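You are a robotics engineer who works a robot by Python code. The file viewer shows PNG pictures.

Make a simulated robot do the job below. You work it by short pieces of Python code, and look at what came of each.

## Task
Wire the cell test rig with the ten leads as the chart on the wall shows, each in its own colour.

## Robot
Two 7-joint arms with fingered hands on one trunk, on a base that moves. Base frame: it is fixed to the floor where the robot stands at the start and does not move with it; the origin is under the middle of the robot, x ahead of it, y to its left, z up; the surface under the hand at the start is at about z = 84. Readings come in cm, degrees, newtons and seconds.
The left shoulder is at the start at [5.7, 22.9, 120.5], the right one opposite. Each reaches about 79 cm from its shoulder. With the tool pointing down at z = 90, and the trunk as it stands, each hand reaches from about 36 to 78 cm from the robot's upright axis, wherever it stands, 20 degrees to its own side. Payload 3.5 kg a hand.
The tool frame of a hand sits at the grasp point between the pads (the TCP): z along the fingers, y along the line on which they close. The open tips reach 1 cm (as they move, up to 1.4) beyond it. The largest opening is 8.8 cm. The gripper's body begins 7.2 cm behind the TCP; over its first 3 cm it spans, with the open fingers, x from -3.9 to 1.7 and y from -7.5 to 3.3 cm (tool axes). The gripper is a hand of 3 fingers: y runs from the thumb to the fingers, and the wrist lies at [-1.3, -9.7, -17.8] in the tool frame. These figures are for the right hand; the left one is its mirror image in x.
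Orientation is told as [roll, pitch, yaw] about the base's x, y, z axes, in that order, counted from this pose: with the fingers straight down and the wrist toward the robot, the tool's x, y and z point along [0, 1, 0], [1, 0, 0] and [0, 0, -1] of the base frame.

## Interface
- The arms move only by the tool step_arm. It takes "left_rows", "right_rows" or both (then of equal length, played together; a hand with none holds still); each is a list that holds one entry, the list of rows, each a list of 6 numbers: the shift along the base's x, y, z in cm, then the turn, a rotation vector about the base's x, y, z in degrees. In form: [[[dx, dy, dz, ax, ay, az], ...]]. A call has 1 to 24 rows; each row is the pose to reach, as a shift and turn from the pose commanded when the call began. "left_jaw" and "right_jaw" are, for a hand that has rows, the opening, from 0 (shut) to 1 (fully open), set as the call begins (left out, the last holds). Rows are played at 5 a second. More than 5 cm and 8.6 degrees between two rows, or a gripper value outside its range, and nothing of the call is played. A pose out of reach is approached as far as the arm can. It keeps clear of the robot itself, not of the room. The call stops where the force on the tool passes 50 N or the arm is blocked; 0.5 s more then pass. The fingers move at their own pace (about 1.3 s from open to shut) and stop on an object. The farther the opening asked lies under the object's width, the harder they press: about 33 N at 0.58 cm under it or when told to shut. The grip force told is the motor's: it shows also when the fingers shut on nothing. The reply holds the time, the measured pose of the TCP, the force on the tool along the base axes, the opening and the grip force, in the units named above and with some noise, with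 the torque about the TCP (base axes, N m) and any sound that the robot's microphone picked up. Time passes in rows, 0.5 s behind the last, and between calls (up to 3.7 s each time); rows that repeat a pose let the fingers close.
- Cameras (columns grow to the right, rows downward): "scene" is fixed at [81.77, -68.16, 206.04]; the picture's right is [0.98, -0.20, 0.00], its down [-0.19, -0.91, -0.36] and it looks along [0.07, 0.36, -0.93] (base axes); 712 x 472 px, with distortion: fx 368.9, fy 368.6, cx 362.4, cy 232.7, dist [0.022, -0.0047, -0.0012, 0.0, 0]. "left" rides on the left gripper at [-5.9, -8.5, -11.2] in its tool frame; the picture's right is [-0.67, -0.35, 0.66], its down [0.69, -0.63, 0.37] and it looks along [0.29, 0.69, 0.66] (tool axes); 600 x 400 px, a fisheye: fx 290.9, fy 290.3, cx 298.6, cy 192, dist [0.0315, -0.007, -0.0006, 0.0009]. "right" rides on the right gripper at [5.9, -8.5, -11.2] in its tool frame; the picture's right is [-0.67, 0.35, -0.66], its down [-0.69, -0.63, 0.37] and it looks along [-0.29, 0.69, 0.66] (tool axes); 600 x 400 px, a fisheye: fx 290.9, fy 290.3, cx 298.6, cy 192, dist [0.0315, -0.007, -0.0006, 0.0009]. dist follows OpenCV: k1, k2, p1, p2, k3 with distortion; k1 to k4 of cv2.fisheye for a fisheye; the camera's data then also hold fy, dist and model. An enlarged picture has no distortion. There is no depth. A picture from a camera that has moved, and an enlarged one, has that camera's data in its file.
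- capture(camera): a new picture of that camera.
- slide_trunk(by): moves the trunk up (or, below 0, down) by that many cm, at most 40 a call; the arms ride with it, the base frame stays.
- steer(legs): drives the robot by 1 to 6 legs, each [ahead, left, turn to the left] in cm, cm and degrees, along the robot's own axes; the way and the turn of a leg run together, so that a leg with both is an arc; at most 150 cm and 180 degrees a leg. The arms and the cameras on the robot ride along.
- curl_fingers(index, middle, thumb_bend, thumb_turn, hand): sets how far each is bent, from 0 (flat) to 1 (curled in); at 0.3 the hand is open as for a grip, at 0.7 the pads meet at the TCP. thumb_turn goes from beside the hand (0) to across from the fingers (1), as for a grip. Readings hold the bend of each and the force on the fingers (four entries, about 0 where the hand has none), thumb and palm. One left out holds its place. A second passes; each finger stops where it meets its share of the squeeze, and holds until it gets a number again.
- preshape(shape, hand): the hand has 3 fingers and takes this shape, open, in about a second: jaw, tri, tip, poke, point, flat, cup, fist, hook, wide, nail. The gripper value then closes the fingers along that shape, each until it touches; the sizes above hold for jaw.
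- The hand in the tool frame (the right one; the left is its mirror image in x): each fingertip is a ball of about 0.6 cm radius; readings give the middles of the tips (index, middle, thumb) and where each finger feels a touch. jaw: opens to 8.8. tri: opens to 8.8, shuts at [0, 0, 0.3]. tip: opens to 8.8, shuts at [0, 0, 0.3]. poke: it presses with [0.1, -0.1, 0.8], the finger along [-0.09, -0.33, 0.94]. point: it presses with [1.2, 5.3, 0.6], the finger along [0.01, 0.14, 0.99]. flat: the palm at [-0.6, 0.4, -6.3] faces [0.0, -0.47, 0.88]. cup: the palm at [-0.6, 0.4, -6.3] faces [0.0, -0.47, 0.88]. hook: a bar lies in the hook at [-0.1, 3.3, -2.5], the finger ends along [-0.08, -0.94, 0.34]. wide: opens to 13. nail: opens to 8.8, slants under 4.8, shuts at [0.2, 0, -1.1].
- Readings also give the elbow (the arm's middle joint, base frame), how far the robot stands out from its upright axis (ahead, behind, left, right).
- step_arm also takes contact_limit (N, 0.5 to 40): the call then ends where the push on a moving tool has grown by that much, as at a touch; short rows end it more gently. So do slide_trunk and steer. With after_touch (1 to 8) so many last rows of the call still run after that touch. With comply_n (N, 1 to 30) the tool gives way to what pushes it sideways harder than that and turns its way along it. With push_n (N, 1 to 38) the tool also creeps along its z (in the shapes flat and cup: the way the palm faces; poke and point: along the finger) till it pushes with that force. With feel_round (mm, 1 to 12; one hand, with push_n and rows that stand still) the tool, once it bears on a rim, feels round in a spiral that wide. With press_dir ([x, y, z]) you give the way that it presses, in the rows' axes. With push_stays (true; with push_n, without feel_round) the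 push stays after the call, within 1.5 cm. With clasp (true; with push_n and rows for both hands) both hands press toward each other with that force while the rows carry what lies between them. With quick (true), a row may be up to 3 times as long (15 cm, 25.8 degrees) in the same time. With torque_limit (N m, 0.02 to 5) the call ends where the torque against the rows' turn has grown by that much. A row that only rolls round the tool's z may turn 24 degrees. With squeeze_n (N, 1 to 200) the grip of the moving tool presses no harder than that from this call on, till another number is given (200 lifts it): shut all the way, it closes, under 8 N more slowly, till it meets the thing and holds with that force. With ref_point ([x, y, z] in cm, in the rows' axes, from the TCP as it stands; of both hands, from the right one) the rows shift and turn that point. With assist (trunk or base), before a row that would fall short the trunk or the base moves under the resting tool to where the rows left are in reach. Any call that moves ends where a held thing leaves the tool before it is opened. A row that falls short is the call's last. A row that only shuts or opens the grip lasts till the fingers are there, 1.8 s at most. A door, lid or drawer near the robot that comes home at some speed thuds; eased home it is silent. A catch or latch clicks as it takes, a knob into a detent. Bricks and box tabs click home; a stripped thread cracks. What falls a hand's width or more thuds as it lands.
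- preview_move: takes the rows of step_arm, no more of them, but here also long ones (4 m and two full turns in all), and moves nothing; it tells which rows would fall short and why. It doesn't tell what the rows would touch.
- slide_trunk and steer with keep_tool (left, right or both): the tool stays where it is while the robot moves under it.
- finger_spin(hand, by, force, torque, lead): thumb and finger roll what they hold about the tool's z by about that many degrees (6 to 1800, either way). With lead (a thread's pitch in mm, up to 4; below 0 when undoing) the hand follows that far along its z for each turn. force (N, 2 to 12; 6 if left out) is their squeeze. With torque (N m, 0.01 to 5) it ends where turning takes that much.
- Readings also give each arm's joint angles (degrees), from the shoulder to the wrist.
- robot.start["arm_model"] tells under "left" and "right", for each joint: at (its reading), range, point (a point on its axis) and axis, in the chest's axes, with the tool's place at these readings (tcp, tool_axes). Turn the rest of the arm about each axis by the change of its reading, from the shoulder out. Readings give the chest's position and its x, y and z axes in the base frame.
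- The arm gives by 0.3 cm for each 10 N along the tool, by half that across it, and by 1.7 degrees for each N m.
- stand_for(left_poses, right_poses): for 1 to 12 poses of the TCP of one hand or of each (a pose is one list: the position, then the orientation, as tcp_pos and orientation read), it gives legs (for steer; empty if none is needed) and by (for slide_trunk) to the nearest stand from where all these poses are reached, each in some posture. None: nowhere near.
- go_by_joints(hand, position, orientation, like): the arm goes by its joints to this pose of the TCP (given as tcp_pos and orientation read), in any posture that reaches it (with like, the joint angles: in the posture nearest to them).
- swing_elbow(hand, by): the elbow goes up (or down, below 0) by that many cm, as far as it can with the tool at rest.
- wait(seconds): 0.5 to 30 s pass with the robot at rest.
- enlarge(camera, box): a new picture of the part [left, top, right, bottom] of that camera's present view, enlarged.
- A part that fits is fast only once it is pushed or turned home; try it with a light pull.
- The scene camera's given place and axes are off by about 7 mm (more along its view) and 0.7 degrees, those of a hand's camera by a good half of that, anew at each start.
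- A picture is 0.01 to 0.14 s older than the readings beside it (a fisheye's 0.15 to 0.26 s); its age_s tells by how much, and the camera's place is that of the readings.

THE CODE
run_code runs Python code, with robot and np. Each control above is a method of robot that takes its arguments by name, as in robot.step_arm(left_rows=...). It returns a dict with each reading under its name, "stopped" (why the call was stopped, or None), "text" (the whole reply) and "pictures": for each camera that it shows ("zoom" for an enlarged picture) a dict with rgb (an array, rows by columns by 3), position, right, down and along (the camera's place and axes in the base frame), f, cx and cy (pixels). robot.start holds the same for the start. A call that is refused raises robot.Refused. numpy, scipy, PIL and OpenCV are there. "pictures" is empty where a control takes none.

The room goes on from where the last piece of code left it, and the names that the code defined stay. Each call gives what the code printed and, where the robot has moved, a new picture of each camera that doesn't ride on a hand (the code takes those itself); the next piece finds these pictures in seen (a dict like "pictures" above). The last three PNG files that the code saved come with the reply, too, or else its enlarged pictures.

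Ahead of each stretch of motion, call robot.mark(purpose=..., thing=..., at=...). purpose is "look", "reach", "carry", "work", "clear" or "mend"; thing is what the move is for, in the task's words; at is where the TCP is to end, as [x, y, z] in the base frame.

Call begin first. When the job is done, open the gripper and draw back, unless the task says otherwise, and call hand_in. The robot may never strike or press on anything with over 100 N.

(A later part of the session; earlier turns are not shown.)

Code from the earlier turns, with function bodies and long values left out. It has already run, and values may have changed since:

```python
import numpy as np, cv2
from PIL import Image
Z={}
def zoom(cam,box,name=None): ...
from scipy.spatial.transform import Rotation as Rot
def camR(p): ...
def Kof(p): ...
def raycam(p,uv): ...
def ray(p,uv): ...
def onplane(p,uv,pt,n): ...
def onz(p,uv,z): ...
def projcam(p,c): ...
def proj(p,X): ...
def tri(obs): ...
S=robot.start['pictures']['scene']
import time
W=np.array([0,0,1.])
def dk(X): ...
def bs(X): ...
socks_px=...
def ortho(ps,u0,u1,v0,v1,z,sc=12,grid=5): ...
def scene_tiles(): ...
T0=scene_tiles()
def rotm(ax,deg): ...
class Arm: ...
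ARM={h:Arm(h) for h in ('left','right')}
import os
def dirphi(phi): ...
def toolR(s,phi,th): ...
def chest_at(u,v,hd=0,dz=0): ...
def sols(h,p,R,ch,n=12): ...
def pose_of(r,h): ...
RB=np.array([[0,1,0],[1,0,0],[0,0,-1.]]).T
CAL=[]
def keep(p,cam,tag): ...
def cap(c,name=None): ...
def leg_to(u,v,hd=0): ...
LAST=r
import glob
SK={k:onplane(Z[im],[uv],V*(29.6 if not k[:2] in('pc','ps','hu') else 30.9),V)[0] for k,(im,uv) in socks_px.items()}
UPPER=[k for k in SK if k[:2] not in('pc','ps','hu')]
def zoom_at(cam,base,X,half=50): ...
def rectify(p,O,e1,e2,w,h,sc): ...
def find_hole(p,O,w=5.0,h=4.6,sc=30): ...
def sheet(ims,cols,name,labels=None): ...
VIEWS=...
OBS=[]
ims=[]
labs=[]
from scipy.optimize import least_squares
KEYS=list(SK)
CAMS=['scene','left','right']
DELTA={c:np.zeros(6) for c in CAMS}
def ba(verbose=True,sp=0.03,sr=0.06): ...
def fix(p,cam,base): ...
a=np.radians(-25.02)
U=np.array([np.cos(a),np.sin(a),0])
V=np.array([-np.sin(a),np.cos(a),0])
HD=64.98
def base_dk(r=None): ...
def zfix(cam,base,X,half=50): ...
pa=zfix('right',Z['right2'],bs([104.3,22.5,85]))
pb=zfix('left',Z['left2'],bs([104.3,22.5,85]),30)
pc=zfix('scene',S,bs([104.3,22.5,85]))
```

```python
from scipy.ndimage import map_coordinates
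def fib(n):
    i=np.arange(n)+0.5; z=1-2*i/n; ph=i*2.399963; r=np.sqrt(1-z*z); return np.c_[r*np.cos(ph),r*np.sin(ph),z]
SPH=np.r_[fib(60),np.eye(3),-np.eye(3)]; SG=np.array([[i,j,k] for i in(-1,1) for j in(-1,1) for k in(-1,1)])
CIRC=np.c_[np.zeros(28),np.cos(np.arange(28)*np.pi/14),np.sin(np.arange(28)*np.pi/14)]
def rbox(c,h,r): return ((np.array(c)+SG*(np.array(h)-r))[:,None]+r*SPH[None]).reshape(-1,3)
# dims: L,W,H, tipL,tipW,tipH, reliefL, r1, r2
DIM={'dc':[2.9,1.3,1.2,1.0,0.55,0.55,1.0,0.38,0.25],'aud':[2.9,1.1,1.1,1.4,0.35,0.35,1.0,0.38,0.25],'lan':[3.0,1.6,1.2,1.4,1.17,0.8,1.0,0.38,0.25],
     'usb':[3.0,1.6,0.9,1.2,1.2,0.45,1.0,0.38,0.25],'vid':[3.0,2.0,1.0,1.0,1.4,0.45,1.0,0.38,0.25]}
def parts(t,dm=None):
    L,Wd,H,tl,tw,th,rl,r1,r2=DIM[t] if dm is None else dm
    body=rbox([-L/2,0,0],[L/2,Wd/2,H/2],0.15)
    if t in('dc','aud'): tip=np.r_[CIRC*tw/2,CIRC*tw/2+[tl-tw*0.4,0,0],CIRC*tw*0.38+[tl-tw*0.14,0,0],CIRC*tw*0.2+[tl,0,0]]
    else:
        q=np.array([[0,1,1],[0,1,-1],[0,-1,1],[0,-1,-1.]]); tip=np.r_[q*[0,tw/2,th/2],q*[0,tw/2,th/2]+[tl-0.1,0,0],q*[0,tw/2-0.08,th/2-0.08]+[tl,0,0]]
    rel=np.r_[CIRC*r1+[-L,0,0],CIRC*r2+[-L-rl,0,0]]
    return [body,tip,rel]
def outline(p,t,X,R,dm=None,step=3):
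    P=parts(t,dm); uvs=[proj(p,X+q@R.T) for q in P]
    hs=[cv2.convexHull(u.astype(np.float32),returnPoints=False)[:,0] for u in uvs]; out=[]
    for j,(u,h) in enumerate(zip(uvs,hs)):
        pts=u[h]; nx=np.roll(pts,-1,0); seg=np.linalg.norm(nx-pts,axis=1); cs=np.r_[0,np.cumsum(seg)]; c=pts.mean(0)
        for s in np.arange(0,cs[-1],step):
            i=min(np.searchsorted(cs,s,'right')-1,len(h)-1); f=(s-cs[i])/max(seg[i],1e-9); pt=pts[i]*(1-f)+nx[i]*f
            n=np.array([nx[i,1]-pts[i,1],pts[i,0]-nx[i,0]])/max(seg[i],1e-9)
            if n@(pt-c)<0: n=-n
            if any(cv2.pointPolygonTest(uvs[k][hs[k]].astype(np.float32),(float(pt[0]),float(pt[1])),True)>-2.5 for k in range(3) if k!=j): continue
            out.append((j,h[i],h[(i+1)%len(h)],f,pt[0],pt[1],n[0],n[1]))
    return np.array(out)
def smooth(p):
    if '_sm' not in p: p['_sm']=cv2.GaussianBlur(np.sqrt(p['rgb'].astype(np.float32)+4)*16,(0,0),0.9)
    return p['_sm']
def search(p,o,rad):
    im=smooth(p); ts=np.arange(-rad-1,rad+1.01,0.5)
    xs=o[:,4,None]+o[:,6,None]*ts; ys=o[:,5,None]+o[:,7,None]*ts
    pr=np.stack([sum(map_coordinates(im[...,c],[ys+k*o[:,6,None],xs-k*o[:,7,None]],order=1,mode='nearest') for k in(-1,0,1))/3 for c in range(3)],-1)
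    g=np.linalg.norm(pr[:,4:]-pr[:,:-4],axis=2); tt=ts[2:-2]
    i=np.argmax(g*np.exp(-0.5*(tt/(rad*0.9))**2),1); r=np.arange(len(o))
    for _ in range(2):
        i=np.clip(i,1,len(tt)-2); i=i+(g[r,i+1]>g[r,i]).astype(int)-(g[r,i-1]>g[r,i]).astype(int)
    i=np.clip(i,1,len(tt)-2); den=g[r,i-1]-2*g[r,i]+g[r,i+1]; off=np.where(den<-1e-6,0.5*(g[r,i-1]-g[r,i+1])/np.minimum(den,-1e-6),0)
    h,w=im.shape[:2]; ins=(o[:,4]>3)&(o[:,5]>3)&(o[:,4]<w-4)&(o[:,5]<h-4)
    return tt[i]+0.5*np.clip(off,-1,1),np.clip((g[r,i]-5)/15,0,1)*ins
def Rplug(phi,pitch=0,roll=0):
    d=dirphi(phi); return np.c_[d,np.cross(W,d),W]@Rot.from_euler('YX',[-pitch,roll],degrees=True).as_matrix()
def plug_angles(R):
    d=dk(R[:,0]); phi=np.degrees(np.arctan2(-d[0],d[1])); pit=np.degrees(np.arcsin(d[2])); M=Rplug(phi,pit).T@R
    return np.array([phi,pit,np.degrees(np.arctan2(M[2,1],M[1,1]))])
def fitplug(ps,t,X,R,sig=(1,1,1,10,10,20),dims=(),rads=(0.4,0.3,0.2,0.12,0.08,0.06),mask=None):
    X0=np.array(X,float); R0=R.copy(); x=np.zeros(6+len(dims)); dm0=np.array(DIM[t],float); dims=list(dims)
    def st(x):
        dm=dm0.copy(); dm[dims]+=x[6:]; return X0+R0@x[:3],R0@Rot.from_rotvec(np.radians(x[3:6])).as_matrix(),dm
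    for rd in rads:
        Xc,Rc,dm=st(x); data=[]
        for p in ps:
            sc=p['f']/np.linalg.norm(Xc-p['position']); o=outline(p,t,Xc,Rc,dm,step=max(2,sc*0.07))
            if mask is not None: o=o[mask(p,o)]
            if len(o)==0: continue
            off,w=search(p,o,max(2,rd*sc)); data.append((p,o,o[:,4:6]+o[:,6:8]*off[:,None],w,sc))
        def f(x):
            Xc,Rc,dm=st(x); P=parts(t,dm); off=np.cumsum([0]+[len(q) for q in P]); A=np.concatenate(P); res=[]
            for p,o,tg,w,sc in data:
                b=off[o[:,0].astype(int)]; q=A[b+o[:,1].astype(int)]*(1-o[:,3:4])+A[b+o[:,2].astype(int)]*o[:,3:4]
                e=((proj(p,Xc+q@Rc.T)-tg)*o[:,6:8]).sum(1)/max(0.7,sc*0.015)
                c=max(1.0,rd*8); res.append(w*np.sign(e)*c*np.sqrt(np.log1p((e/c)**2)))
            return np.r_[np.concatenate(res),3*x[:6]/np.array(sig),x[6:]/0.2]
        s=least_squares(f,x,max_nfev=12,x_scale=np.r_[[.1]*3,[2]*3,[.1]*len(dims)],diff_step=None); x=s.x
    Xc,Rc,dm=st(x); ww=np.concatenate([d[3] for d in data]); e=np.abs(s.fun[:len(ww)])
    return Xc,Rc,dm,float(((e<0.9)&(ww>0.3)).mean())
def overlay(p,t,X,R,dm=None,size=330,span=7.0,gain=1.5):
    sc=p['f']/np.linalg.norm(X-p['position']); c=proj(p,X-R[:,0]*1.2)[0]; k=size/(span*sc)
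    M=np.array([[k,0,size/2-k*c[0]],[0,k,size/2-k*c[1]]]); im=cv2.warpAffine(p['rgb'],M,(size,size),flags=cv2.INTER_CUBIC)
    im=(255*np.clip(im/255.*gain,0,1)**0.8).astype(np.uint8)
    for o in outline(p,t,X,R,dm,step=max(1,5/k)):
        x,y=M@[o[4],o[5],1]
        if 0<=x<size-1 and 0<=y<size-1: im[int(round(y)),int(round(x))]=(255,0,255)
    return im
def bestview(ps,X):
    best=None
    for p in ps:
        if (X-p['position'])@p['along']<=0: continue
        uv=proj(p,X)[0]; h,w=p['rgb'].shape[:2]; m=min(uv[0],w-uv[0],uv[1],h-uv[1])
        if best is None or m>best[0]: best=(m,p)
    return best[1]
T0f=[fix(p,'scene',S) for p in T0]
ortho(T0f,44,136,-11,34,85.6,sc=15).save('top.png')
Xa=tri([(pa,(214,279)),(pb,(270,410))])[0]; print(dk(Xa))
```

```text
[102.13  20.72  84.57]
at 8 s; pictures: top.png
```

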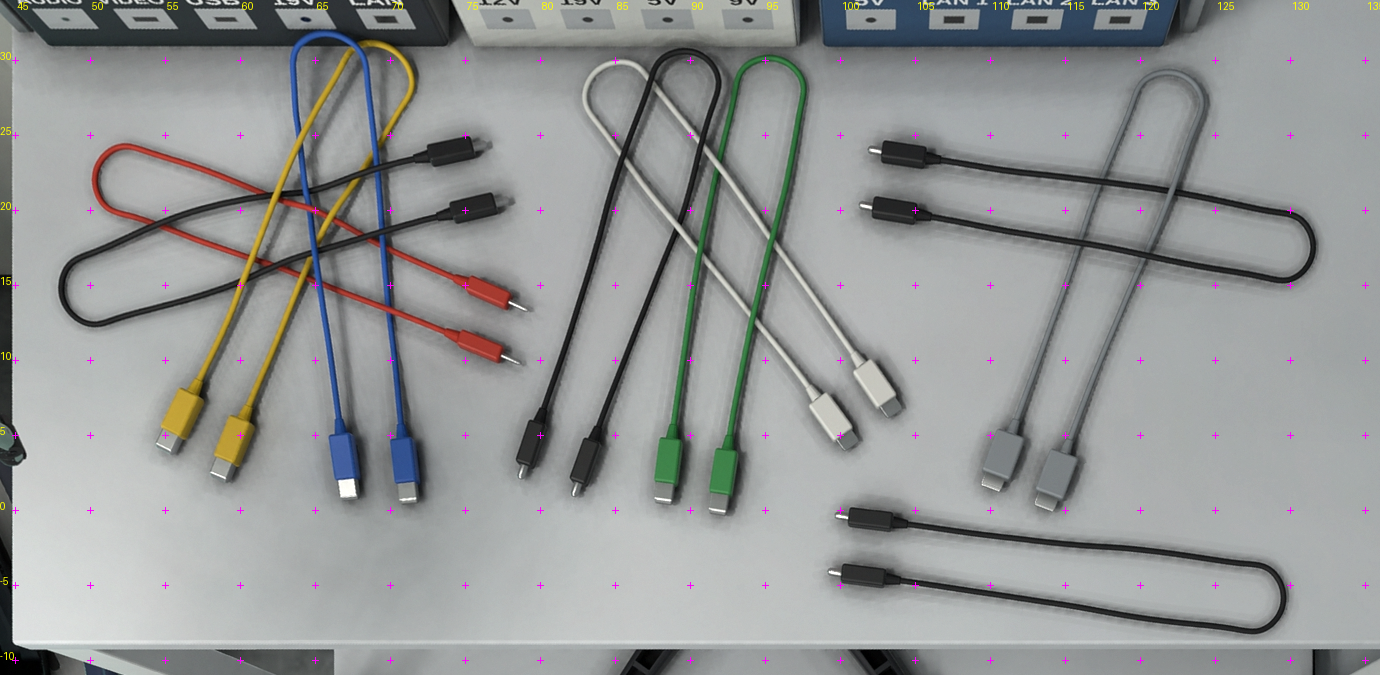

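```python
def pxtop(x,y,u0=44,v1=34,sc=15,z=85.6,zt=84.6):
    X=bs([u0+x/sc,v1-y/sc,z]); o=T0f[0]['position']; return o+(X-o)*(zt-o[2])/(z-o[2])
P0={'y1':('lan',(173,433),157),'y2':('lan',(226,461),157),'b1':('lan',(346,478),187),'b2':('lan',(406,482),184),'r1':('aud',(508,303),-112),'r2':('aud',(501,355),-112),
'k1a':('dc',(472,148),-77),'k1b':('dc',(496,203),-77),'k2a':('dc',(526,464),164),'k2b':('dc',(580,481),161),'g1':('lan',(665,482),174),'g2':('lan',(720,494),172),
'w1':('usb',(840,431),214),'w2':('usb',(885,399),214),'k3a':('dc',(881,152),83),'k3b':('dc',(873,208),82),'v1':('vid',(995,474),161),'v2':('vid',(1049,494),161),'k4a':('dc',(849,517),85),'k4b':('dc',(841,573),83)}
PL={k:[t,pxtop(*uv),Rplug(ph)] for k,(t,uv,ph) in P0.items()}
R0f=[fix(p,'right',Z['right0']) for p in CAL if p['cam']=='right' and p['tag']=='start']; L0f=[fix(Z['p6'],'left',Z['left0'])]
sets={'b1':[bestview(T0f,PL['b1'][1]),fix(Z['p1'],'right',Z['right0']),L0f[0],zfix('left',Z['left2'],PL['b1'][1],40)],
'r2':[bestview(T0f,PL['r2'][1]),fix(Z['p4'],'right',Z['right0']),L0f[0],zfix('left',Z['left2'],PL['r2'][1],40)],
'k3b':[bestview(T0f,PL['k3b'][1]),pa,pb,fix(Z['p5'],'right',Z['right0'])],
'w1':[bestview(T0f,PL['w1'][1]),fix(Z['p4'],'right',Z['right0']),L0f[0],zfix('right',Z['right2'],PL['w1'][1],40)],
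'v1':[bestview(T0f,PL['v1'][1]),L0f[0],zfix('right',Z['right2'],PL['v1'][1],40)]}
ims=[];labs=[]
for k,ps in sets.items():
    t,X,R=PL[k]; t0=time.time()
    X,R,dm,q=fitplug(ps,t,X,R,sig=(1,1,1,3,3,20))
    X,R,dm,q=fitplug(ps,t,X,R,sig=(1,1,1,3,3,20),dims=range(7),rads=(0.2,0.15,0.1,0.08))
    print(k,t,dk(X),plug_angles(R),dm,round(q,2),'desk',round(X[2]-dm[2]/2,2),round(time.time()-t0,1))
    for i in range(4): ims.append(overlay(ps[min(i,len(ps)-1)],t,X,R,dm,size=280)); labs.append(k)
sheet(ims,4,'fit',labs)
```

```text
b1 lan [66.88  2.31 84.83] [-173.42   -6.88   -7.84] [3.24 1.59 1.02 1.28 1.26 0.17 0.69 0.38 0.25] 0.76 desk 84.32 3.0
r2 aud [77.16 10.66 84.77] [-111.77   -2.74    2.32] [2.98 1.09 1.04 1.32 0.3  0.35 1.08 0.38 0.25] 0.84 desk 84.25 3.9
k3b dc [102.16  20.52  84.81] [ 80.68   0.2  -11.96] [2.92 1.33 0.9  0.85 0.53 0.55 1.06 0.38 0.25] 0.77 desk 84.36 2.3
w1 usb [100.18   5.33  84.54] [-144.05   -0.42    2.57] [2.96 1.6  0.7  0.95 1.2  0.34 1.   0.38 0.25] 0.83 desk 84.19 2.7
v1 vid [110.42   2.72  84.68] [159.52  -0.43   2.59] [2.77 1.93 1.36 1.09 1.37 0.29 0.97 0.38 0.25] 0.81 desk 84.0 1.7
at 8 s; pictures: fit.png
```

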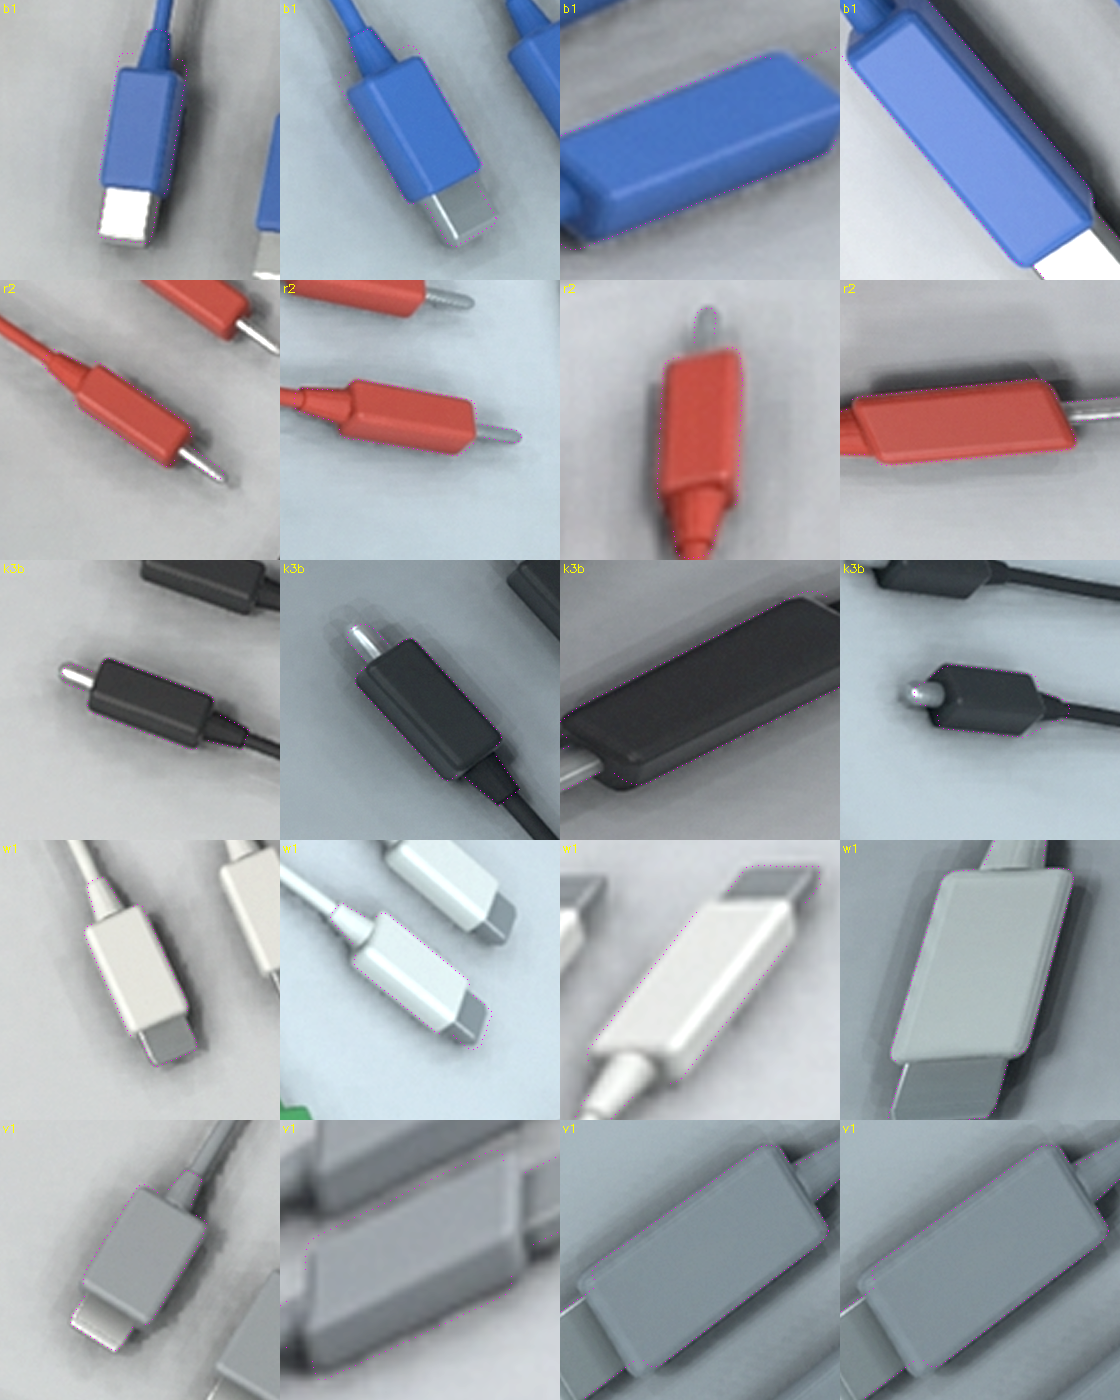

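```python
robot.mark(purpose='reach',thing='black lead (5V), first plug',at=list(map(float,PL['k3b'][1])))
r=robot.preshape(shape='tip',hand='right'); LAST=r
print({k:v for k,v in r.items() if k.startswith('right')})
cap('right','right3'); zoom('left',[400,0,600,200],'a')
```

```text
{'right_tcp_pos': [103.67, -35.13, 118.58], 'right_orientation': [0.1, 0.2, 65.5], 'right_wrist_force': [0.0, 0.2, -1.1], 'right_moment': [-0.05, 0.0, -0.04], 'right_gripper_width': 8.83, 'right_gripper_force': 0.1, 'right_shape': 'tip', 'right_bend': [0.31, 0.92, 0.33, 0.97], 'right_finger forces': [0.0, 0.1, 0.1, 0.1, 0.0, 0.0], 'right_fingertips': [[0.06, 4.89, 0.22], [-0.71, -0.28, -3.81], [0.02, -4.99, 0.18]], 'right_joint angles': [87.1, 88.1, -48.6, 113.8, -126.0, 101.1, -162.4], 'right_elbow': [110.77, -69.65, 126.67]}
at 8 s; pictures: scene, right3.png, a.png
```

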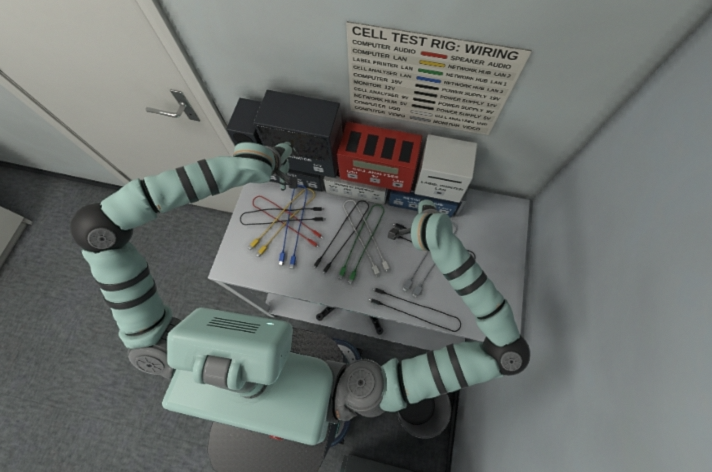

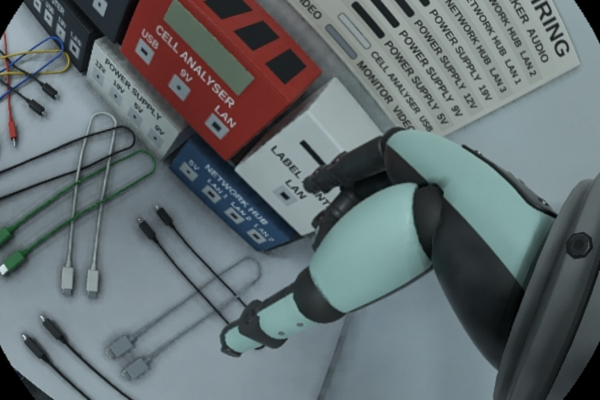

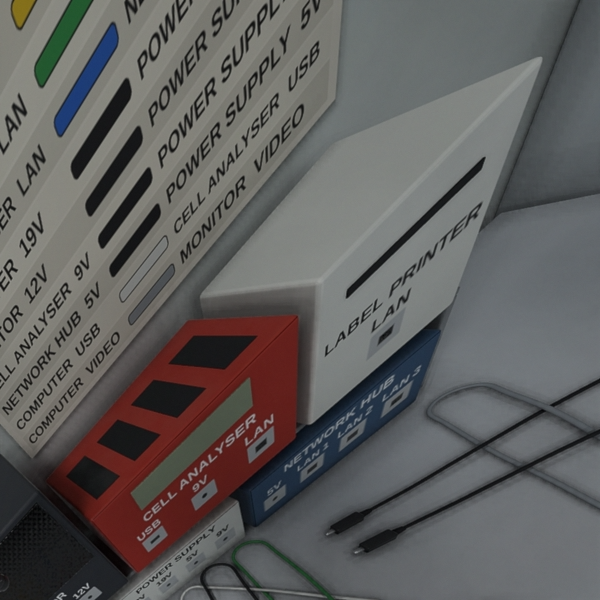

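```python
from scipy.interpolate import PchipInterpolator
from scipy.spatial.transform import Slerp
p,R=pose_of(LAST,'right'); print('cam in tool',(Z['right3']['position']-p)@R, camR(Z['right3'])@R)
print(Z['right2']['position'],Z['right3']['position'])
CMD={h:pose_of(LAST,h) for h in('left','right')}
def path(start,wps,vmax=4.0,wmax=7.5,ease=True,nmin=1):
    P=np.array([start[0]]+[w[0] for w in wps]); Rs=Rot.from_matrix([start[1]]+[w[1] for w in wps])
    c=np.maximum(np.linalg.norm(np.diff(P,axis=0),axis=1)/vmax,np.degrees((Rs[1:]*Rs[:-1].inv()).magnitude())/wmax)
    c=np.array([max(ci,(w[2] if len(w)>2 else 0),1e-3) for ci,w in zip(c,wps)]); s=np.r_[0,np.cumsum(c)]
    fp=PchipInterpolator(s,dk(P)); fr=Slerp(s,Rs)
    n=max(nmin,int(np.ceil(s[-1]+(1 if ease and s[-1]>2 else 0))))
    while True:
        w=np.ones(n)
        if ease and n>3: w[0]=w[-1]=0.5
        t=np.cumsum(w)/w.sum()*s[-1]; t[-1]=s[-1]; pp=bs(fp(t)); rr=fr(np.minimum(t,s[-1]))
        al=Rot.concatenate([Rs[0],rr])
        if np.linalg.norm(np.diff(np.r_[P[:1],pp],axis=0),axis=1).max()<4.9 and np.degrees((al[1:]*al[:-1].inv()).magnitude()).max()<8.5: break
        n+=1
    return list(zip(pp,rr.as_matrix()))
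def rows_of(start,poses): return [[float(v) for v in np.r_[p-start[0],np.degrees(Rot.from_matrix(R@start[1].T).as_rotvec())]] for p,R in poses]
def preview(h,poses):
    idx=np.unique(np.linspace(0,len(poses)-1,min(24,len(poses))).round().astype(int))
    r=robot.preview_move(**{h+'_rows':[rows_of(CMD[h],[poses[i] for i in idx])]}); return r
def chest_now(r=None):
    r=r or LAST; Rc=np.array(r['chest axes']).T; u,_,vt=np.linalg.svd(Rc); return np.array(r['chest position']),u@vt
def track(h,poses,q=None,ch=None,show=True,every=3):
    A=ARM[h]; c,Rc=ch or chest_now(); q=np.array(LAST[h+'_joint angles'] if q is None else q,float); out=[]
    mid=A.rng.mean(1); half=(A.rng[:,1]-A.rng[:,0])/2
    for i,(p,R) in enumerate(poses):
        pc,Rl=Rc.T@(p-c),Rc.T@R
        q,ok=A.ik(pc,Rl,q)
        for _ in range(2):
            t,_,Ps,As=A.fk(q); J=np.r_[np.cross(As,t-Ps).T,20*As.T]; nvec=np.linalg.svd(J)[2][-1]
            g=((q-mid)/half)**5@nvec; q2,ok2=A.ik(pc,Rl,q-nvec*np.clip(g*15,-4,4))
            if ok2: q,ok=q2,True
        Ps=dk(c+A.fk(q)[2]@Rc.T); out.append((q.copy(),ok,Ps))
        if show and (i%every==0 or not ok or i==len(poses)-1): print(i,ok,q.round(0),'elb',Ps[3].round(0),'wr',Ps[5].round(0))
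    return out
TH=40
def grasp_pose(s,X,phi,th=TH,back=1.7,zc=84.85):
    R=toolR(s,phi,th); g=X-dirphi(phi)*back; g=np.array([g[0],g[1],zc]); return g-R[:,2]*0.28,R
g=grasp_pose(1,bs([102.16,20.52,84.7]),82)
ins=grasp_pose(1,SK['ps_5']-V*2.0,0,zc=88.1)
pa1=path(CMD['right'],[(g[0]+W*6,g[1])]); pa2=path(pa1[-1],[g]); pa3=path(g,[(g[0]+W*6,g[1]),(ins[0]-V*3+W*3,ins[1]),ins])
print(len(pa1),len(pa2),len(pa3)); track('right',pa1+pa2+pa3)
print(preview('right',pa1+pa2+pa3)['text'])
```

```text
cam in tool [  5.85  -8.47 -11.33] [[-0.67  0.35 -0.66]
 [-0.69 -0.63  0.36]
 [-0.28  0.69  0.66]]
[ 94.93 -40.61 129.84] [ 94.87 -40.38 129.95]
9 2 15
0 True [  86.   89.  -52.  114. -123.   94. -157.] elb [130. -17. 127.] wr [111.   3. 135.]
3 True [  72.   88.  -57.  115. -120.   63. -135.] elb [131. -17. 123.] wr [113.   5. 123.]
6 True [  59.   80.  -62.  107. -122.   36. -119.] elb [131. -15. 117.] wr [114.   8. 110.]
9 True [  52.   70.  -65.   95. -122.   21. -114.] elb [129. -14. 111.] wr [115.   9. 101.]
12 True [  56.   74.  -67.   99. -120.   22. -113.] elb [130. -14. 114.] wr [115.   9. 104.]
15 False [  51.   69.  -59.  108. -161.   50.  -78.] elb [129. -13. 111.] wr [109.   7. 104.]
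16 False [  82.   72.  -97.  109. -161.   49.  -51.] elb [127.  -9. 120.] wr [108.   7. 106.]
17 False [ 113.   48. -134.  107. -161.   57.  -15.] elb [114.  -3. 129.] wr [ 99.   7. 106.]
18 False [ 119.   33. -144.  107. -161.   59.    5.] elb [106.  -1. 130.] wr [ 95.   6. 105.]
21 True [ 114.   22. -132.   92. -141.   78.   -6.] elb [101.  -0. 127.] wr [ 85.   8. 104.]
24 True [ 107.   11. -127.   66. -129.   89.  -18.] elb [ 96.  -0. 121.] wr [ 79.  14. 103.]
25 True [ 103.    9. -127.   58. -130.   88.  -21.] elb [ 96.  -0. 119.] wr [ 79.  15. 101.]
right hand would fall short: row 15, 16, 17, 18, 19, 20, 21, 22, 23, 24 (row 15: joint 5 at its end (1 is at the shoulder); short by 0.5 cm and 3.0 degrees; another posture of the arm reaches the last pose; with assist the robot looks for a place from which the rows are in reach)
right fingertips at the last pose, as now bent (base frame): [[96.6, -14.6, 88.4], [90.6, -15.2, 91.0], [87.6, -10.5, 88.4]]
at 8 s; pictures: scene
```

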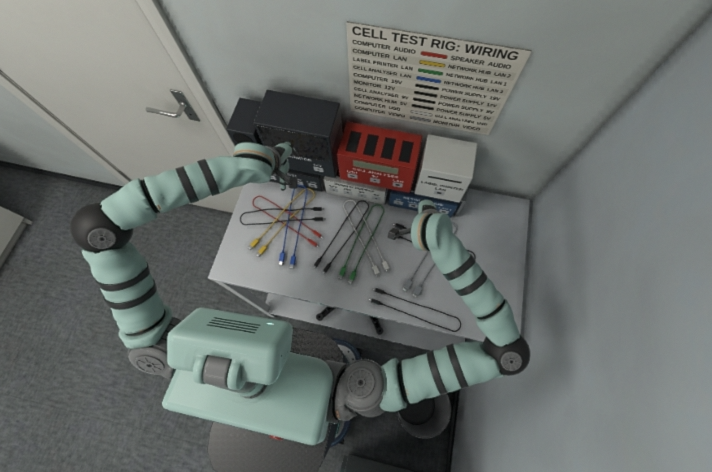

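```python
def sock_obs(cam,base,keys,half=50,fixd=True):
    out={}
    for k in keys:
        uv=proj(base,SK[k])[0]
        if not(5<uv[0]<595 and 5<uv[1]<395): continue
        p=zoom_at(cam,base,SK[k],half); res,im=find_hole(fix(p,cam,base),SK[k])
        if res: out[k]=res[0]
    return out
cap('left','left3')
for c in('left','right'):
    print(c,Z[c+'2']['position'],Z[c+'3']['position'],np.degrees(Rot.from_matrix(camR(Z[c+'2']).T@camR(Z[c+'3'])).as_rotvec()),LAST[c+'_tcp_pos'])
    for k,X in sock_obs(c,Z[c+'3'],['ca_usb','ca_9','ca_lan','ps_5','hub_5','hub_1','mon_12','pc_lan']).items(): print('  ',k,dk(X-SK[k]))
for c in('left','right'):
    A=ARM[c]; cc,Rc=chest_now(); t,R,_,_=A.fk(np.array(LAST[c+'_joint angles'])); print('fk',cc+Rc@t)
def clean():
    for f in glob.glob('*_zoom.png'): os.remove(f)
clean()
```

```text
left [ 75.38 -26.11 135.04] [ 75.27 -26.12 135.01] [0.03 0.14 0.07] [73.43, -15.99, 123.77]
   ca_usb [-0.02  0.   -0.12]
   ca_9 [-0.01 -0.   -0.11]
   ca_lan [ 0.    0.   -0.09]
   ps_5 [ 0.01  0.   -0.12]
   hub_5 [ 0.05 -0.   -0.13]
   hub_1 [ 0.06 -0.   -0.13]
   mon_12 [-0.04  0.   -0.13]
   pc_lan [-0.03  0.   -0.18]
right [ 94.93 -40.61 129.84] [ 94.87 -40.38 129.95] [0.19 0.04 0.08] [103.67, -35.13, 118.58]
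   ca_usb [-0.06  0.    0.17]
   ca_9 [-0.1   0.    0.17]
   ca_lan [-0.12  0.    0.17]
   ps_5 [-0.06 -0.    0.19]
   hub_5 [-0.1  -0.    0.17]
   hub_1 [-0.11  0.    0.17]
   mon_12 [ 0.   -0.    0.16]
   pc_lan [0.01 0.   0.19]
fk [ 73.26 -16.13 124.16]
fk [103.59 -35.36 118.98]
at 8 s; pictures: left3.png
```

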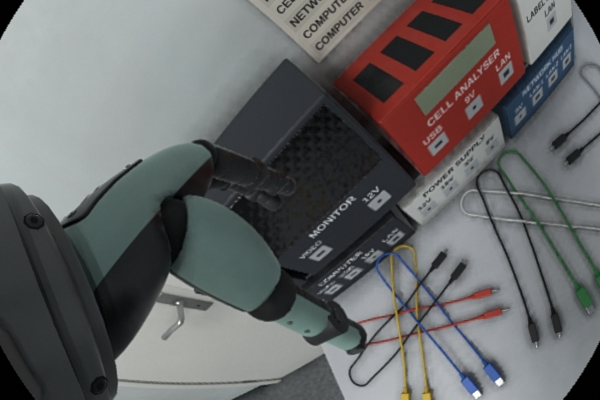

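```python
def manifold(h,p,R,ch,n=25):
    A=ARM[h]; c,Rc=ch; pc,Rl=Rc.T@(p-c),Rc.T@R; segs=[]
    for q in sols(h,p,R,ch,n):
        if q[3]<0 or any(np.abs(sg-q).max(1).min()<8 for sg in segs): continue
        seg=[q]
        for sgn in(1,-1):
            qq=q.copy(); prev=None; part=[]
            for _ in range(70):
                t,_,Ps,As=A.fk(qq); J=np.r_[np.cross(As,t-Ps).T,20*As.T]; nv=np.linalg.svd(J)[2][-1]
                if prev is None: nv=nv*sgn*np.sign(nv[np.argmax(np.abs(nv))])
                elif nv@prev<0: nv=-nv
                prev=nv; q2,ok=A.ik(pc,Rl,qq+nv*8,it=8,marg=-30)
                if not ok or (q2<A.rng[:,0]+2).any() or (q2>A.rng[:,1]-2).any(): break
                qq=q2; part.append(q2)
            seg=(seg+part) if sgn==1 else (part[::-1]+seg)
        segs.append(np.array(seg))
    return segs
def showman(h,name,p,R,ch):
    print(name); A=ARM[h]
    for sg in manifold(h,p,R,ch):
        E=np.array([dk(ch[0]+ch[1]@A.fk(q)[2][3]) for q in sg]); k=(E[:,2]>93)&(sg[:,2]<40)
        if not k.any(): continue
        sg,E=sg[k],E[k]; m=np.minimum(sg-A.rng[:,0],A.rng[:,1]-sg).min(1); b=m.argmax(); lo,hi=E[:,2].argmin(),E[:,2].argmax()
        print('   lo',sg[lo].round(0).astype(int).tolist(),int(E[lo,2]),' hi',sg[hi].round(0).astype(int).tolist(),int(E[hi,2]),' best',sg[b].round(0).astype(int).tolist(),E[b].round(0))
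ch=chest_now()
for nm,pos,phi in [('ins89',(89,29.5,88),0),('ins102',(102,29.5,88),0),('ins118',(118,29.5,88),0),('insup100',(100,29.5,100.6),0),('45',(100,18,92),45),('83',(104,20,85),83),('90 mid',(98,10,92),90),('135',(95,8,92),135),('175',(90,3,85),175),('160L',(60,4,85),160)]:
    showman('right',nm,bs(pos),toolR(1,phi,40),ch)
```

```text
ins89
   lo [58, -12, -6, 49, -16, -103, 164] 100  hi [59, -20, 13, 49, -38, -94, 155] 100  best [58, -14, -1, 49, -22, -101, 162] [ 92.  -8. 100.]
   lo [90, 12, -103, 50, -157, 100, -37] 113  hi [105, 2, -143, 49, -108, 76, -21] 118  best [98, 9, -121, 49, -136, 90, -28] [ 96.  -0. 116.]
   lo [58, -14, -2, 49, 96, 101, -81] 100  hi [75, 11, -69, 50, 161, 114, -57] 107  best [66, 4, -45, 49, 134, 116, -70] [ 99.  -4. 103.]
   lo [68, 7, -51, 49, 39, -116, -170] 104  hi [105, 2, -143, 49, 115, -76, -159] 118  best [94, 11, -111, 50, 90, -96, -155] [ 98.  -0. 115.]
ins102
   lo [46, -3, 1, 69, -15, -98, 145] 95  hi [50, 16, -28, 70, 19, -112, 169] 97  best [46, 0, -3, 69, -11, -100, 148] [101. -10.  95.]
   lo [89, 34, -106, 70, -159, 94, -30] 116  hi [106, 22, -142, 70, -123, 68, -10] 122  best [99, 29, -124, 70, -142, 82, -19] [106.   1. 120.]
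   lo [46, -2, 0, 69, 106, 98, -94] 95  hi [66, 32, -65, 70, 160, 112, -60] 106  best [50, 15, -26, 69, 124, 112, -85] [107.  -8.  98.]
   lo [63, 30, -58, 70, 49, -114, -170] 104  hi [106, 22, -142, 70, 94, -68, -152] 122  best [99, 29, -126, 70, 86, -81, -152] [106.   1. 120.]
ins118
   lo [42, 6, 18, 74, 119, 82, -105] 94  hi [51, 45, -44, 74, 160, 96, -68] 103  best [40, 17, 2, 74, 127, 90, -98] [110. -11.  95.]
   lo [83, 54, -105, 75, -161, 78, -31] 116  hi [101, 43, -141, 74, -138, 59, -9] 122  best [95, 49, -126, 75, -148, 68, -18] [117.  -2. 120.]
   lo [79, 54, -98, 75, 61, -81, -169] 115  hi [101, 43, -140, 74, 74, -60, -158] 122  best [98, 46, -134, 74, 72, -63, -159] [115.  -2. 122.]
   lo [41, 8, 14, 74, -11, -84, 125] 94  hi [50, 44, -42, 74, 38, -96, 169] 103  best [40, 15, 5, 74, -2, -89, 132] [109. -11.  95.]
insup100
   lo [56, -5, 4, 78, -8, -116, 142] 99  hi [59, 13, -19, 78, 28, -133, 168] 101  best [56, 0, -2, 78, 2, -122, 149] [ 99.  -6. 100.]
   lo [67, 28, -42, 79, 59, -138, -170] 106  hi [124, 25, -144, 79, 107, -70, -161] 131  best [102, 40, -102, 79, 90, -105, -156] [111.  -0. 124.]
   lo [99, 41, -97, 79, -161, 109, -45] 122  hi [124, 25, -144, 79, -112, 70, -19] 131  best [112, 36, -119, 79, -139, 92, -31] [108.  -1. 128.]
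   lo [56, -4, 3, 78, 95, 118, -116] 99  hi [78, 37, -63, 79, 160, 131, -75] 113  best [58, 11, -17, 78, 108, 132, -112] [104.  -5. 101.]
45
   lo [25, 31, -19, 117, 33, -95, 123] 93  hi [60, 65, -71, 119, 41, -81, 167] 111  best [25, 31, -19, 117, 33, -95, 123] [118. -18.  93.]
   lo [95, 64, -115, 119, 37, -71, -168] 122  hi [116, 49, -144, 118, 32, -63, -143] 130  best [106, 58, -130, 118, 35, -67, -157] [119.  -5. 127.]
   lo [25, 32, -20, 117, 157, 94, -112] 93  hi [29, 40, -27, 117, 161, 93, -102] 96  best [25, 32, -20, 117, 157, 94, -112] [118. -18.  93.]
83
   lo [23, 34, -6, 90, 73, -63, 46] 93  hi [72, 69, -99, 92, -17, -6, 165] 115  best [23, 34, -6, 90, 73, -63, 46] [120. -19.  94.]
   lo [76, 69, -105, 92, -39, -7, -169] 116  hi [98, 57, -142, 91, -60, -29, -117] 122  best [85, 66, -119, 92, -59, -14, -140] [125.  -8. 119.]
   lo [23, 32, -4, 90, -143, 65, -170] 93  hi [67, 70, -92, 92, -161, 6, -59] 114  best [44, 65, -58, 91, -118, 22, -125] [128. -15. 108.]
   lo [72, 69, -100, 92, 157, 6, -15] 116  hi [97, 58, -140, 91, 105, 27, 47] 122  best [79, 68, -110, 92, 126, 9, 19] [126.  -9. 118.]
90 mid
   lo [15, 37, -6, 120, -150, 78, -158] 93  hi [67, 82, -86, 122, -161, 22, -70] 118  best [20, 56, -21, 120, -140, 57, -137] [128. -22. 101.]
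   lo [15, 36, -6, 120, 74, -78, 66] 93  hi [93, 79, -119, 122, -9, -20, 168] 124  best [15, 36, -6, 120, 74, -78, 66] [122. -24.  93.]
   lo [94, 78, -120, 122, 160, 20, -22] 124  hi [111, 69, -144, 121, 130, 29, 13] 128  best [101, 76, -130, 121, 146, 23, -6] [126. -11. 126.]
   lo [105, 74, -134, 121, -27, -24, -167] 126  hi [112, 68, -145, 121, -36, -30, -151] 128  best [107, 72, -138, 121, -30, -26, -162] [125. -10. 128.]
135
   lo [99, 66, -124, 99, -162, -36, -52] 124  hi [111, 56, -145, 99, -129, -43, -74] 128  best [103, 63, -131, 99, -151, -37, -60] [122.  -6. 126.]
   lo [30, 26, -1, 98, 116, -114, 36] 93  hi [76, 71, -91, 100, 161, -40, -20] 118  best [30, 26, -1, 98, 116, -114, 36] [116. -16.  94.]
   lo [30, 26, -1, 98, -140, 114, 140] 93  hi [111, 56, -145, 99, 28, 43, 84] 128  best [85, 70, -104, 100, -26, 37, 130] [126.  -9. 121.]
175
   lo [96, 40, -129, 79, -158, -65, -60] 119  hi [101, 34, -141, 79, -142, -67, -70] 121  best [98, 38, -133, 79, -153, -65, -63] [111.  -0. 120.]
   lo [37, 15, -12, 78, -161, 144, 89] 93  hi [102, 33, -142, 79, 2, 67, 73] 121  best [69, 47, -84, 80, -64, 76, 111] [119.  -4. 110.]
   lo [37, 13, -9, 78, 134, -149, 27] 93  hi [70, 47, -85, 80, 160, -76, -27] 110  best [38, 21, -19, 78, 132, -133, 16] [112. -12.  95.]
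160L
   lo [55, -18, -13, 47, -156, 95, 129] 99  hi [104, -7, -142, 48, 34, 54, 100] 116  best [82, 4, -89, 48, -51, 51, 139] [ 96.  -2. 109.]
   lo [95, 0, -118, 48, -158, -47, -37] 113  hi [105, -8, -145, 48, -114, -55, -52] 116  best [98, -1, -125, 48, -146, -48, -43] [ 92.  -2. 115.]
   lo [54, -19, -9, 47, 78, -96, 5] 99  hi [83, 4, -92, 48, 160, -50, -17] 109  best [75, 3, -75, 48, 138, -57, -6] [ 96.  -3. 106.]
at 8 s; pictures: none, as the robot has not moved
```

```python
def jmargin(h,q): A=ARM[h]; return np.minimum(q-A.rng[:,0],A.rng[:,1]-q)
def best_q(h,p,R,ch,q0,cost=None,n=30):
    A=ARM[h]; c,Rc=ch; pc,Rl=Rc.T@(p-c),Rc.T@R
    q,ok=A.ik(pc,Rl,np.array(q0,float),it=100)
    if not ok: return q,False
    cost=cost or (lambda q: np.sum(np.exp(-jmargin(h,q)/10)))
    st=8.
    for _ in range(n):
        t,_,Ps,As=A.fk(q); J=np.r_[np.cross(As,t-Ps).T,20*As.T]; nv=np.linalg.svd(J)[2][-1]; imp=False
        for sg in(1,-1):
            q2,ok=A.ik(pc,Rl,q+sg*st*nv,it=10)
            if ok and cost(q2)<cost(q): q=q2; imp=True; break
        if not imp:
            st/=2
            if st<1: break
    return q,True
def fkw(h,q,ch):
    t,R,Ps,As=ARM[h].fk(q); return ch[0]+ch[1]@t,ch[1]@R,ch[0]+Ps@ch[1].T
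def plugdir(R,s,th=TH):
    t=np.radians(th); d=s*R[:,0]*np.cos(t)+R[:,2]*np.sin(t); w=s*R[:,0]*np.sin(t)-R[:,2]*np.cos(t); return plug_angles(np.c_[d,np.cross(w,d),w])
def showj(h,qa,qb,ch,s=1,n=8):
    for f in np.linspace(0,1,n+1):
        p,R,Ps=fkw(h,qa*(1-f)+qb*f,ch); print('  ',dk(p).round(1),plugdir(R,s).round(0),'elb',dk(Ps[3]).round(0),'wr',dk(Ps[5]).round(0))
QI=np.array([99,29,-124,70,-142,82,-19.]); QP=np.array([98,38,-133,79,-153,-65,-63.])
for dz in(-8,0,6):
    ch=chest_at(80.4,-36.4,-0.2,dz); print('dz',dz)
    for nm,pos,phi,q0 in [('ins89',(89,29.5,88),0,QI),('ins78',(78,29.5,88),0,QI),('ins118',(118,29.5,88),0,QI),('up114',(114,29.5,100.6),0,QI),('175',(90,3,85),175,QP),('160R',(112,4,85),160,QP),('160L',(58,5,85),157,QP),('186',(68,4,85),186,QP),('214',(100,6,85),214,QP)]:
        q,ok=best_q('right',bs(pos),toolR(1,phi,40),ch,q0); print('  ',nm,ok,q.round(0),jmargin('right',q).min().round(0))
ch=chest_now()
qa,_=best_q('right',bs([90,4,93]),toolR(1,175,40),ch,QP); qb,_=best_q('right',bs([107,22,93]),toolR(1,0,40),ch,QI); print(qa,qb); showj('right',qa,qb,ch)
qa,_=best_q('right',bs([104,20,92]),toolR(1,82,40),ch,[55,68,-75,92,-130,14,-105]); qb,_=best_q('right',bs([89,24,91]),toolR(1,0,40),ch,QI); print(qa,qb); showj('right',qa,qb,ch)
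```

```text
dz -8
   ins89 True [ 107.   16. -118.   60. -134.   95.  -32.] 29.0
   ins78 False [  99.  -16. -124.    6. -124.   97.  -56.] 4.0
   ins118 True [ 103.   56. -124.   82. -146.   73.  -28.] 18.0
   up114 True [ 117.   59. -119.   86. -140.   86.  -44.] 24.0
   175 True [ 110.   43. -135.   87. -150.  -68.  -58.] 12.0
   160R True [  99.   71. -135.   78. -156.  -87.  -54.] 8.0
   160L True [ 110.    1. -126.   55. -139.  -47.  -38.] 21.0
   186 True [ 106.    5. -126.   47. -142.  -83.  -38.] 21.0
   214 True [ 103.   35. -134.   62. -154. -115.  -58.] 10.0
dz 0
   ins89 True [  97.    9. -120.   49. -137.   90.  -29.] 27.0
   ins78 False [ 103.  -12. -142.   30. -101.   84.  -33.] 5.0
   ins118 True [  94.   49. -126.   74. -147.   67.  -19.] 17.0
   up114 True [ 109.   55. -122.   85. -143.   80.  -32.] 21.0
   175 True [  99.   37. -135.   78. -149.  -67.  -65.] 12.0
   160R True [  87.   63. -134.   69. -152.  -85.  -63.] 12.0
   160L True [  97.   -6. -128.   40. -142.  -50.  -39.] 17.0
   186 True [  92.   -4. -127.   28. -144.  -90.  -38.] 19.0
   214 True [  93.   28. -136.   50. -154. -113.  -64.] 10.0
dz 6
   ins89 True [  87.    1. -121.   32. -138.   85.  -31.] 24.0
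   ins78 False [  97.  -12. -142.   30. -102.   81.  -27.] 5.0
   ins118 True [  87.   42. -127.   64. -148.   63.  -14.] 16.0
   up114 True [ 103.   50. -125.   81. -145.   76.  -25.] 19.0
   175 True [  90.   31. -135.   68. -149.  -68.  -67.] 12.0
   160R True [  77.   55. -131.   57. -149.  -86.  -67.] 15.0
   160L False [  81.  -16. -128.   14. -150.  -60.  -33.] 7.0
   186 False [  79.  -13. -138.    5. -138.  -99.  -36.] 3.0
   214 True [  81.   20. -135.   32. -152. -120.  -63.] 12.0
[ 108.86   42.28 -134.94   85.07 -149.64  -70.04  -57.51] [ 109.63   45.01 -129.9   100.61 -148.58   87.43   -9.58]
   [90.  4. 93.] [175.  -0.   0.] elb [112.  -1. 126.] wr [101.  16. 106.]
   [87.3  7.8 91.8] [153.  -1.   5.] elb [112.  -1. 127.] wr [100.  15. 106.]
   [86.1 12.  90.9] [132.  -3.   9.] elb [112.  -1. 127.] wr [100.  14. 106.]
   [86.6 16.3 90.1] [110.  -5.  11.] elb [112.  -1. 127.] wr [ 99.  13. 106.]
   [88.8 20.2 89.7] [88. -7. 11.] elb [112.  -1. 127.] wr [ 99.  13. 106.]
   [92.3 23.  89.8] [65. -8.  9.] elb [112.  -2. 127.] wr [ 99.  12. 106.]
   [96.9 24.4 90.3] [43. -8.  7.] elb [113.  -2. 127.] wr [ 98.  11. 106.]
   [102.   24.1  91.4] [21. -5.  3.] elb [113.  -2. 127.] wr [ 98.  10. 106.]
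   [107.  22.  93.] [-0.  0. -0.] elb [113.  -2. 127.] wr [ 97.  10. 106.]
[  56.88   74.93  -67.59  100.13 -120.1    22.75 -112.15] [ 106.95   15.76 -121.89   74.19 -136.52   96.06  -17.41]
   [104.  20.  92.] [82.  0.  0.] elb [130. -14. 114.] wr [115.   9. 105.]
   [99.8 20.  88.9] [75.  1. 13.] elb [127. -11. 114.] wr [110.  10. 103.]
   [95.9 19.7 86.4] [68. -2. 23.] elb [124.  -7. 113.] wr [105.  12. 102.]
   [92.8 19.4 84.4] [60. -9. 30.] elb [120.  -4. 114.] wr [100.  13. 102.]
   [90.7 19.3 83.2] [ 51. -16.  30.] elb [116.  -2. 115.] wr [ 95.  13. 102.]
   [89.5 19.7 82.9] [ 39. -21.  25.] elb [112.  -0. 116.] wr [ 91.  13. 102.]
   [89.2 20.8 84. ] [ 24. -21.  16.] elb [107.   1. 118.] wr [ 87.  13. 102.]
   [89.1 22.3 86.6] [ 11. -14.   6.] elb [103.   1. 120.] wr [ 83.  12. 103.]
   [89. 24. 91.] [-0.  0.  0.] elb [ 98.   0. 122.] wr [ 79.  12. 104.]
at 8 s; pictures: none, as the robot has not moved
```

```python
def eul(R): return [float(v) for v in Rot.from_matrix(R@RB.T).as_euler('xyz',degrees=True)]
ch=chest_now()
g=grasp_pose(1,bs([102.16,20.52,84.7]),82,back=1.5,zc=84.7)
pre=(g[0]+W*7,g[1])
qb,ok=best_q('right',pre[0],pre[1],ch,[85,66,-119,92,-59,-14,-140]); print(qb,ok)
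showj('right',np.array(LAST['right_joint angles']),qb,ch)
ins=grasp_pose(1,SK['ps_5']-V*2.0,0,back=1.5,zc=88.1)
pa2=path(pre,[g]); pa3=path(g,[(g[0]+W*4,g[1]),(ins[0]-V*3+W*2,ins[1]),ins])
_=track('right',pa2+pa3,q=qb,every=2)
print(eul(CMD['right'][1]),LAST['right_orientation'])
```

```text
[  99.4    70.51 -127.57   99.11  -47.79  -11.23 -145.95] True
   [108.8  11.8 119. ] [ 91. -40.  -0.] elb [130. -16. 127.] wr [110.   2. 137.]
   [105.9  13.2 114.7] [100. -35.   4.] elb [129. -15. 126.] wr [110.   5. 133.]
   [103.   14.  110.6] [106. -28.   6.] elb [129. -14. 126.] wr [109.   7. 129.]
   [100.5  14.6 106.9] [108. -21.   7.] elb [128. -13. 126.] wr [109.   9. 124.]
   [ 98.7  15.2 103.5] [107. -14.   6.] elb [128. -12. 125.] wr [110.  10. 120.]
   [ 98.   16.  100.4] [104.  -8.   6.] elb [127. -11. 125.] wr [110.  10. 116.]
   [98.4 17.3 97.4] [98. -3.  5.] elb [126. -10. 125.] wr [111.  10. 112.]
   [100.4  18.7  94.5] [90. -0.  3.] elb [126.  -9. 125.] wr [113.  10. 108.]
   [103.8  20.3  91.9] [82.  0. -0.] elb [125.  -9. 125.] wr [115.   9. 105.]
0 True [  93.   68. -125.   96.  -52.  -14. -142.] elb [125.  -8. 123.] wr [115.   9. 101.]
2 True [  92.   66. -125.   94.  -53.  -15. -140.] elb [124.  -7. 122.] wr [115.   9. 100.]
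4 True [ 105.   61. -141.  103.  -20.  -31. -148.] elb [121.  -6. 126.] wr [112.   7. 102.]
6 True [ 109.   52. -141.  108.   14.  -48. -151.] elb [117.  -3. 127.] wr [105.   6. 103.]
8 True [ 108.   44. -133.  108.   43.  -66. -150.] elb [112.  -1. 126.] wr [ 97.   6. 103.]
10 True [ 105.   35. -123.  100.   66.  -83. -147.] elb [108.   0. 124.] wr [ 89.   7. 103.]
12 True [ 101.   25. -114.   85.   84.  -98. -142.] elb [104.   1. 121.] wr [ 83.   9. 103.]
14 True [  96.   17. -107.   67.   92. -106. -143.] elb [100.   0. 117.] wr [ 79.  13. 103.]
15 True [  92.   14. -104.   57.   87. -104. -149.] elb [ 99.   0. 114.] wr [ 79.  15. 101.]
[0.10000000000000014, 0.2000000000000003, 65.5] [0.1, 0.2, 65.5]
at 8 s; pictures: none, as the robot has not moved
```

```python
def brief(r,h):
    p,R=pose_of(r,h); ex={k:v for k,v in r.items() if not k.startswith(('left_','right_')) and k not in('text','pictures','chest position','chest axes','stands out','robot x, y, heading','trunk travel left (down, up)','clock') and v is not None}
    print('t',r['clock'],h,'tcp',dk(p),'ang',plugdir(R,SS[h]).round(1),'F',dk(r[h+'_wrist_force']).round(1),'w',r[h+'_gripper_width'],'gf',r[h+'_gripper_force'],'q',np.round(r[h+'_joint angles']).astype(int).tolist(),ex)
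SS={'right':1,'left':-1}
def goj(h,pose,like):
    global LAST
    r=robot.go_by_joints(hand=h,position=[float(v) for v in pose[0]],orientation=eul(pose[1]),like=[float(v) for v in like]); LAST=r
    CMD[h]=(np.array(pose[0]),pose[1]); brief(r,h); return r
def fl(x): return [round(float(v),2) for v in x]
robot.mark(purpose='reach',thing='black lead (5V), first plug',at=fl(g[0]))
r=goj('right',pre,qb); print(r['text'][-400:])
def recenter(p,X,sc=60,size=480):
    o=np.array(p['position']); z=X-o; d=np.linalg.norm(z); z=z/d; x=np.cross(z,W) if abs(z[2])<0.999 else U; x/=np.linalg.norm(x); y=np.cross(z,x)
    f=sc*d; q=dict(position=o,right=x,down=y,along=z,f=f,cx=size/2,cy=size/2)
    jj,ii=np.meshgrid(np.arange(size),np.arange(size)); P=o+z*d+(jj.reshape(-1,1)-size/2)/sc*x+(ii.reshape(-1,1)-size/2)/sc*y
    uv=proj(p,P).astype(np.float32); q['rgb']=cv2.remap(p['rgb'],uv[:,0].reshape(size,size),uv[:,1].reshape(size,size),cv2.INTER_CUBIC,borderMode=cv2.BORDER_REPLICATE); return q
def save(p,name,gain=1.4):
    im=p['rgb'] if isinstance(p,dict) else p
    Image.fromarray((255*np.clip(im/255.*gain,0,1)**0.85).astype(np.uint8)).save(name+'.png')
b=cap('right','right4'); save(zfix('right',b,PL['k3b'][1],70),'a'); clean()
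```

```text
t 11.4 right tcp [103.93  20.25  91.98] ang [81.9  0.1  0.2] F [-0.1 -0.2  0.2] w 8.83 gf 0.1 q [101, 70, -130, 100, -49, -12, -143] {}
9, -0.35, -3.92], [0.02, -4.99, 0.18]]
right_joint angles: [101.1, 70.5, -129.6, 99.9, -49.4, -12.2, -143.1]
right_elbow: [109.28, -60.67, 125.5]
trunk travel left (down, up): [-25.0, 20.5]
robot x, y, heading: [57.47, -66.99, 65.5]
stands out: [62.2, 25.5, 35.6, 52.3]
chest position: [58.06, -66.32, 117.5]
chest axes: [[0.4105, 0.9046, -0.1147], [-0.9106, 0.4133, 0.0009], [0.0482, 0.104, 0.9934]]
at 11 s; pictures: scene, right4.png, a.png
```

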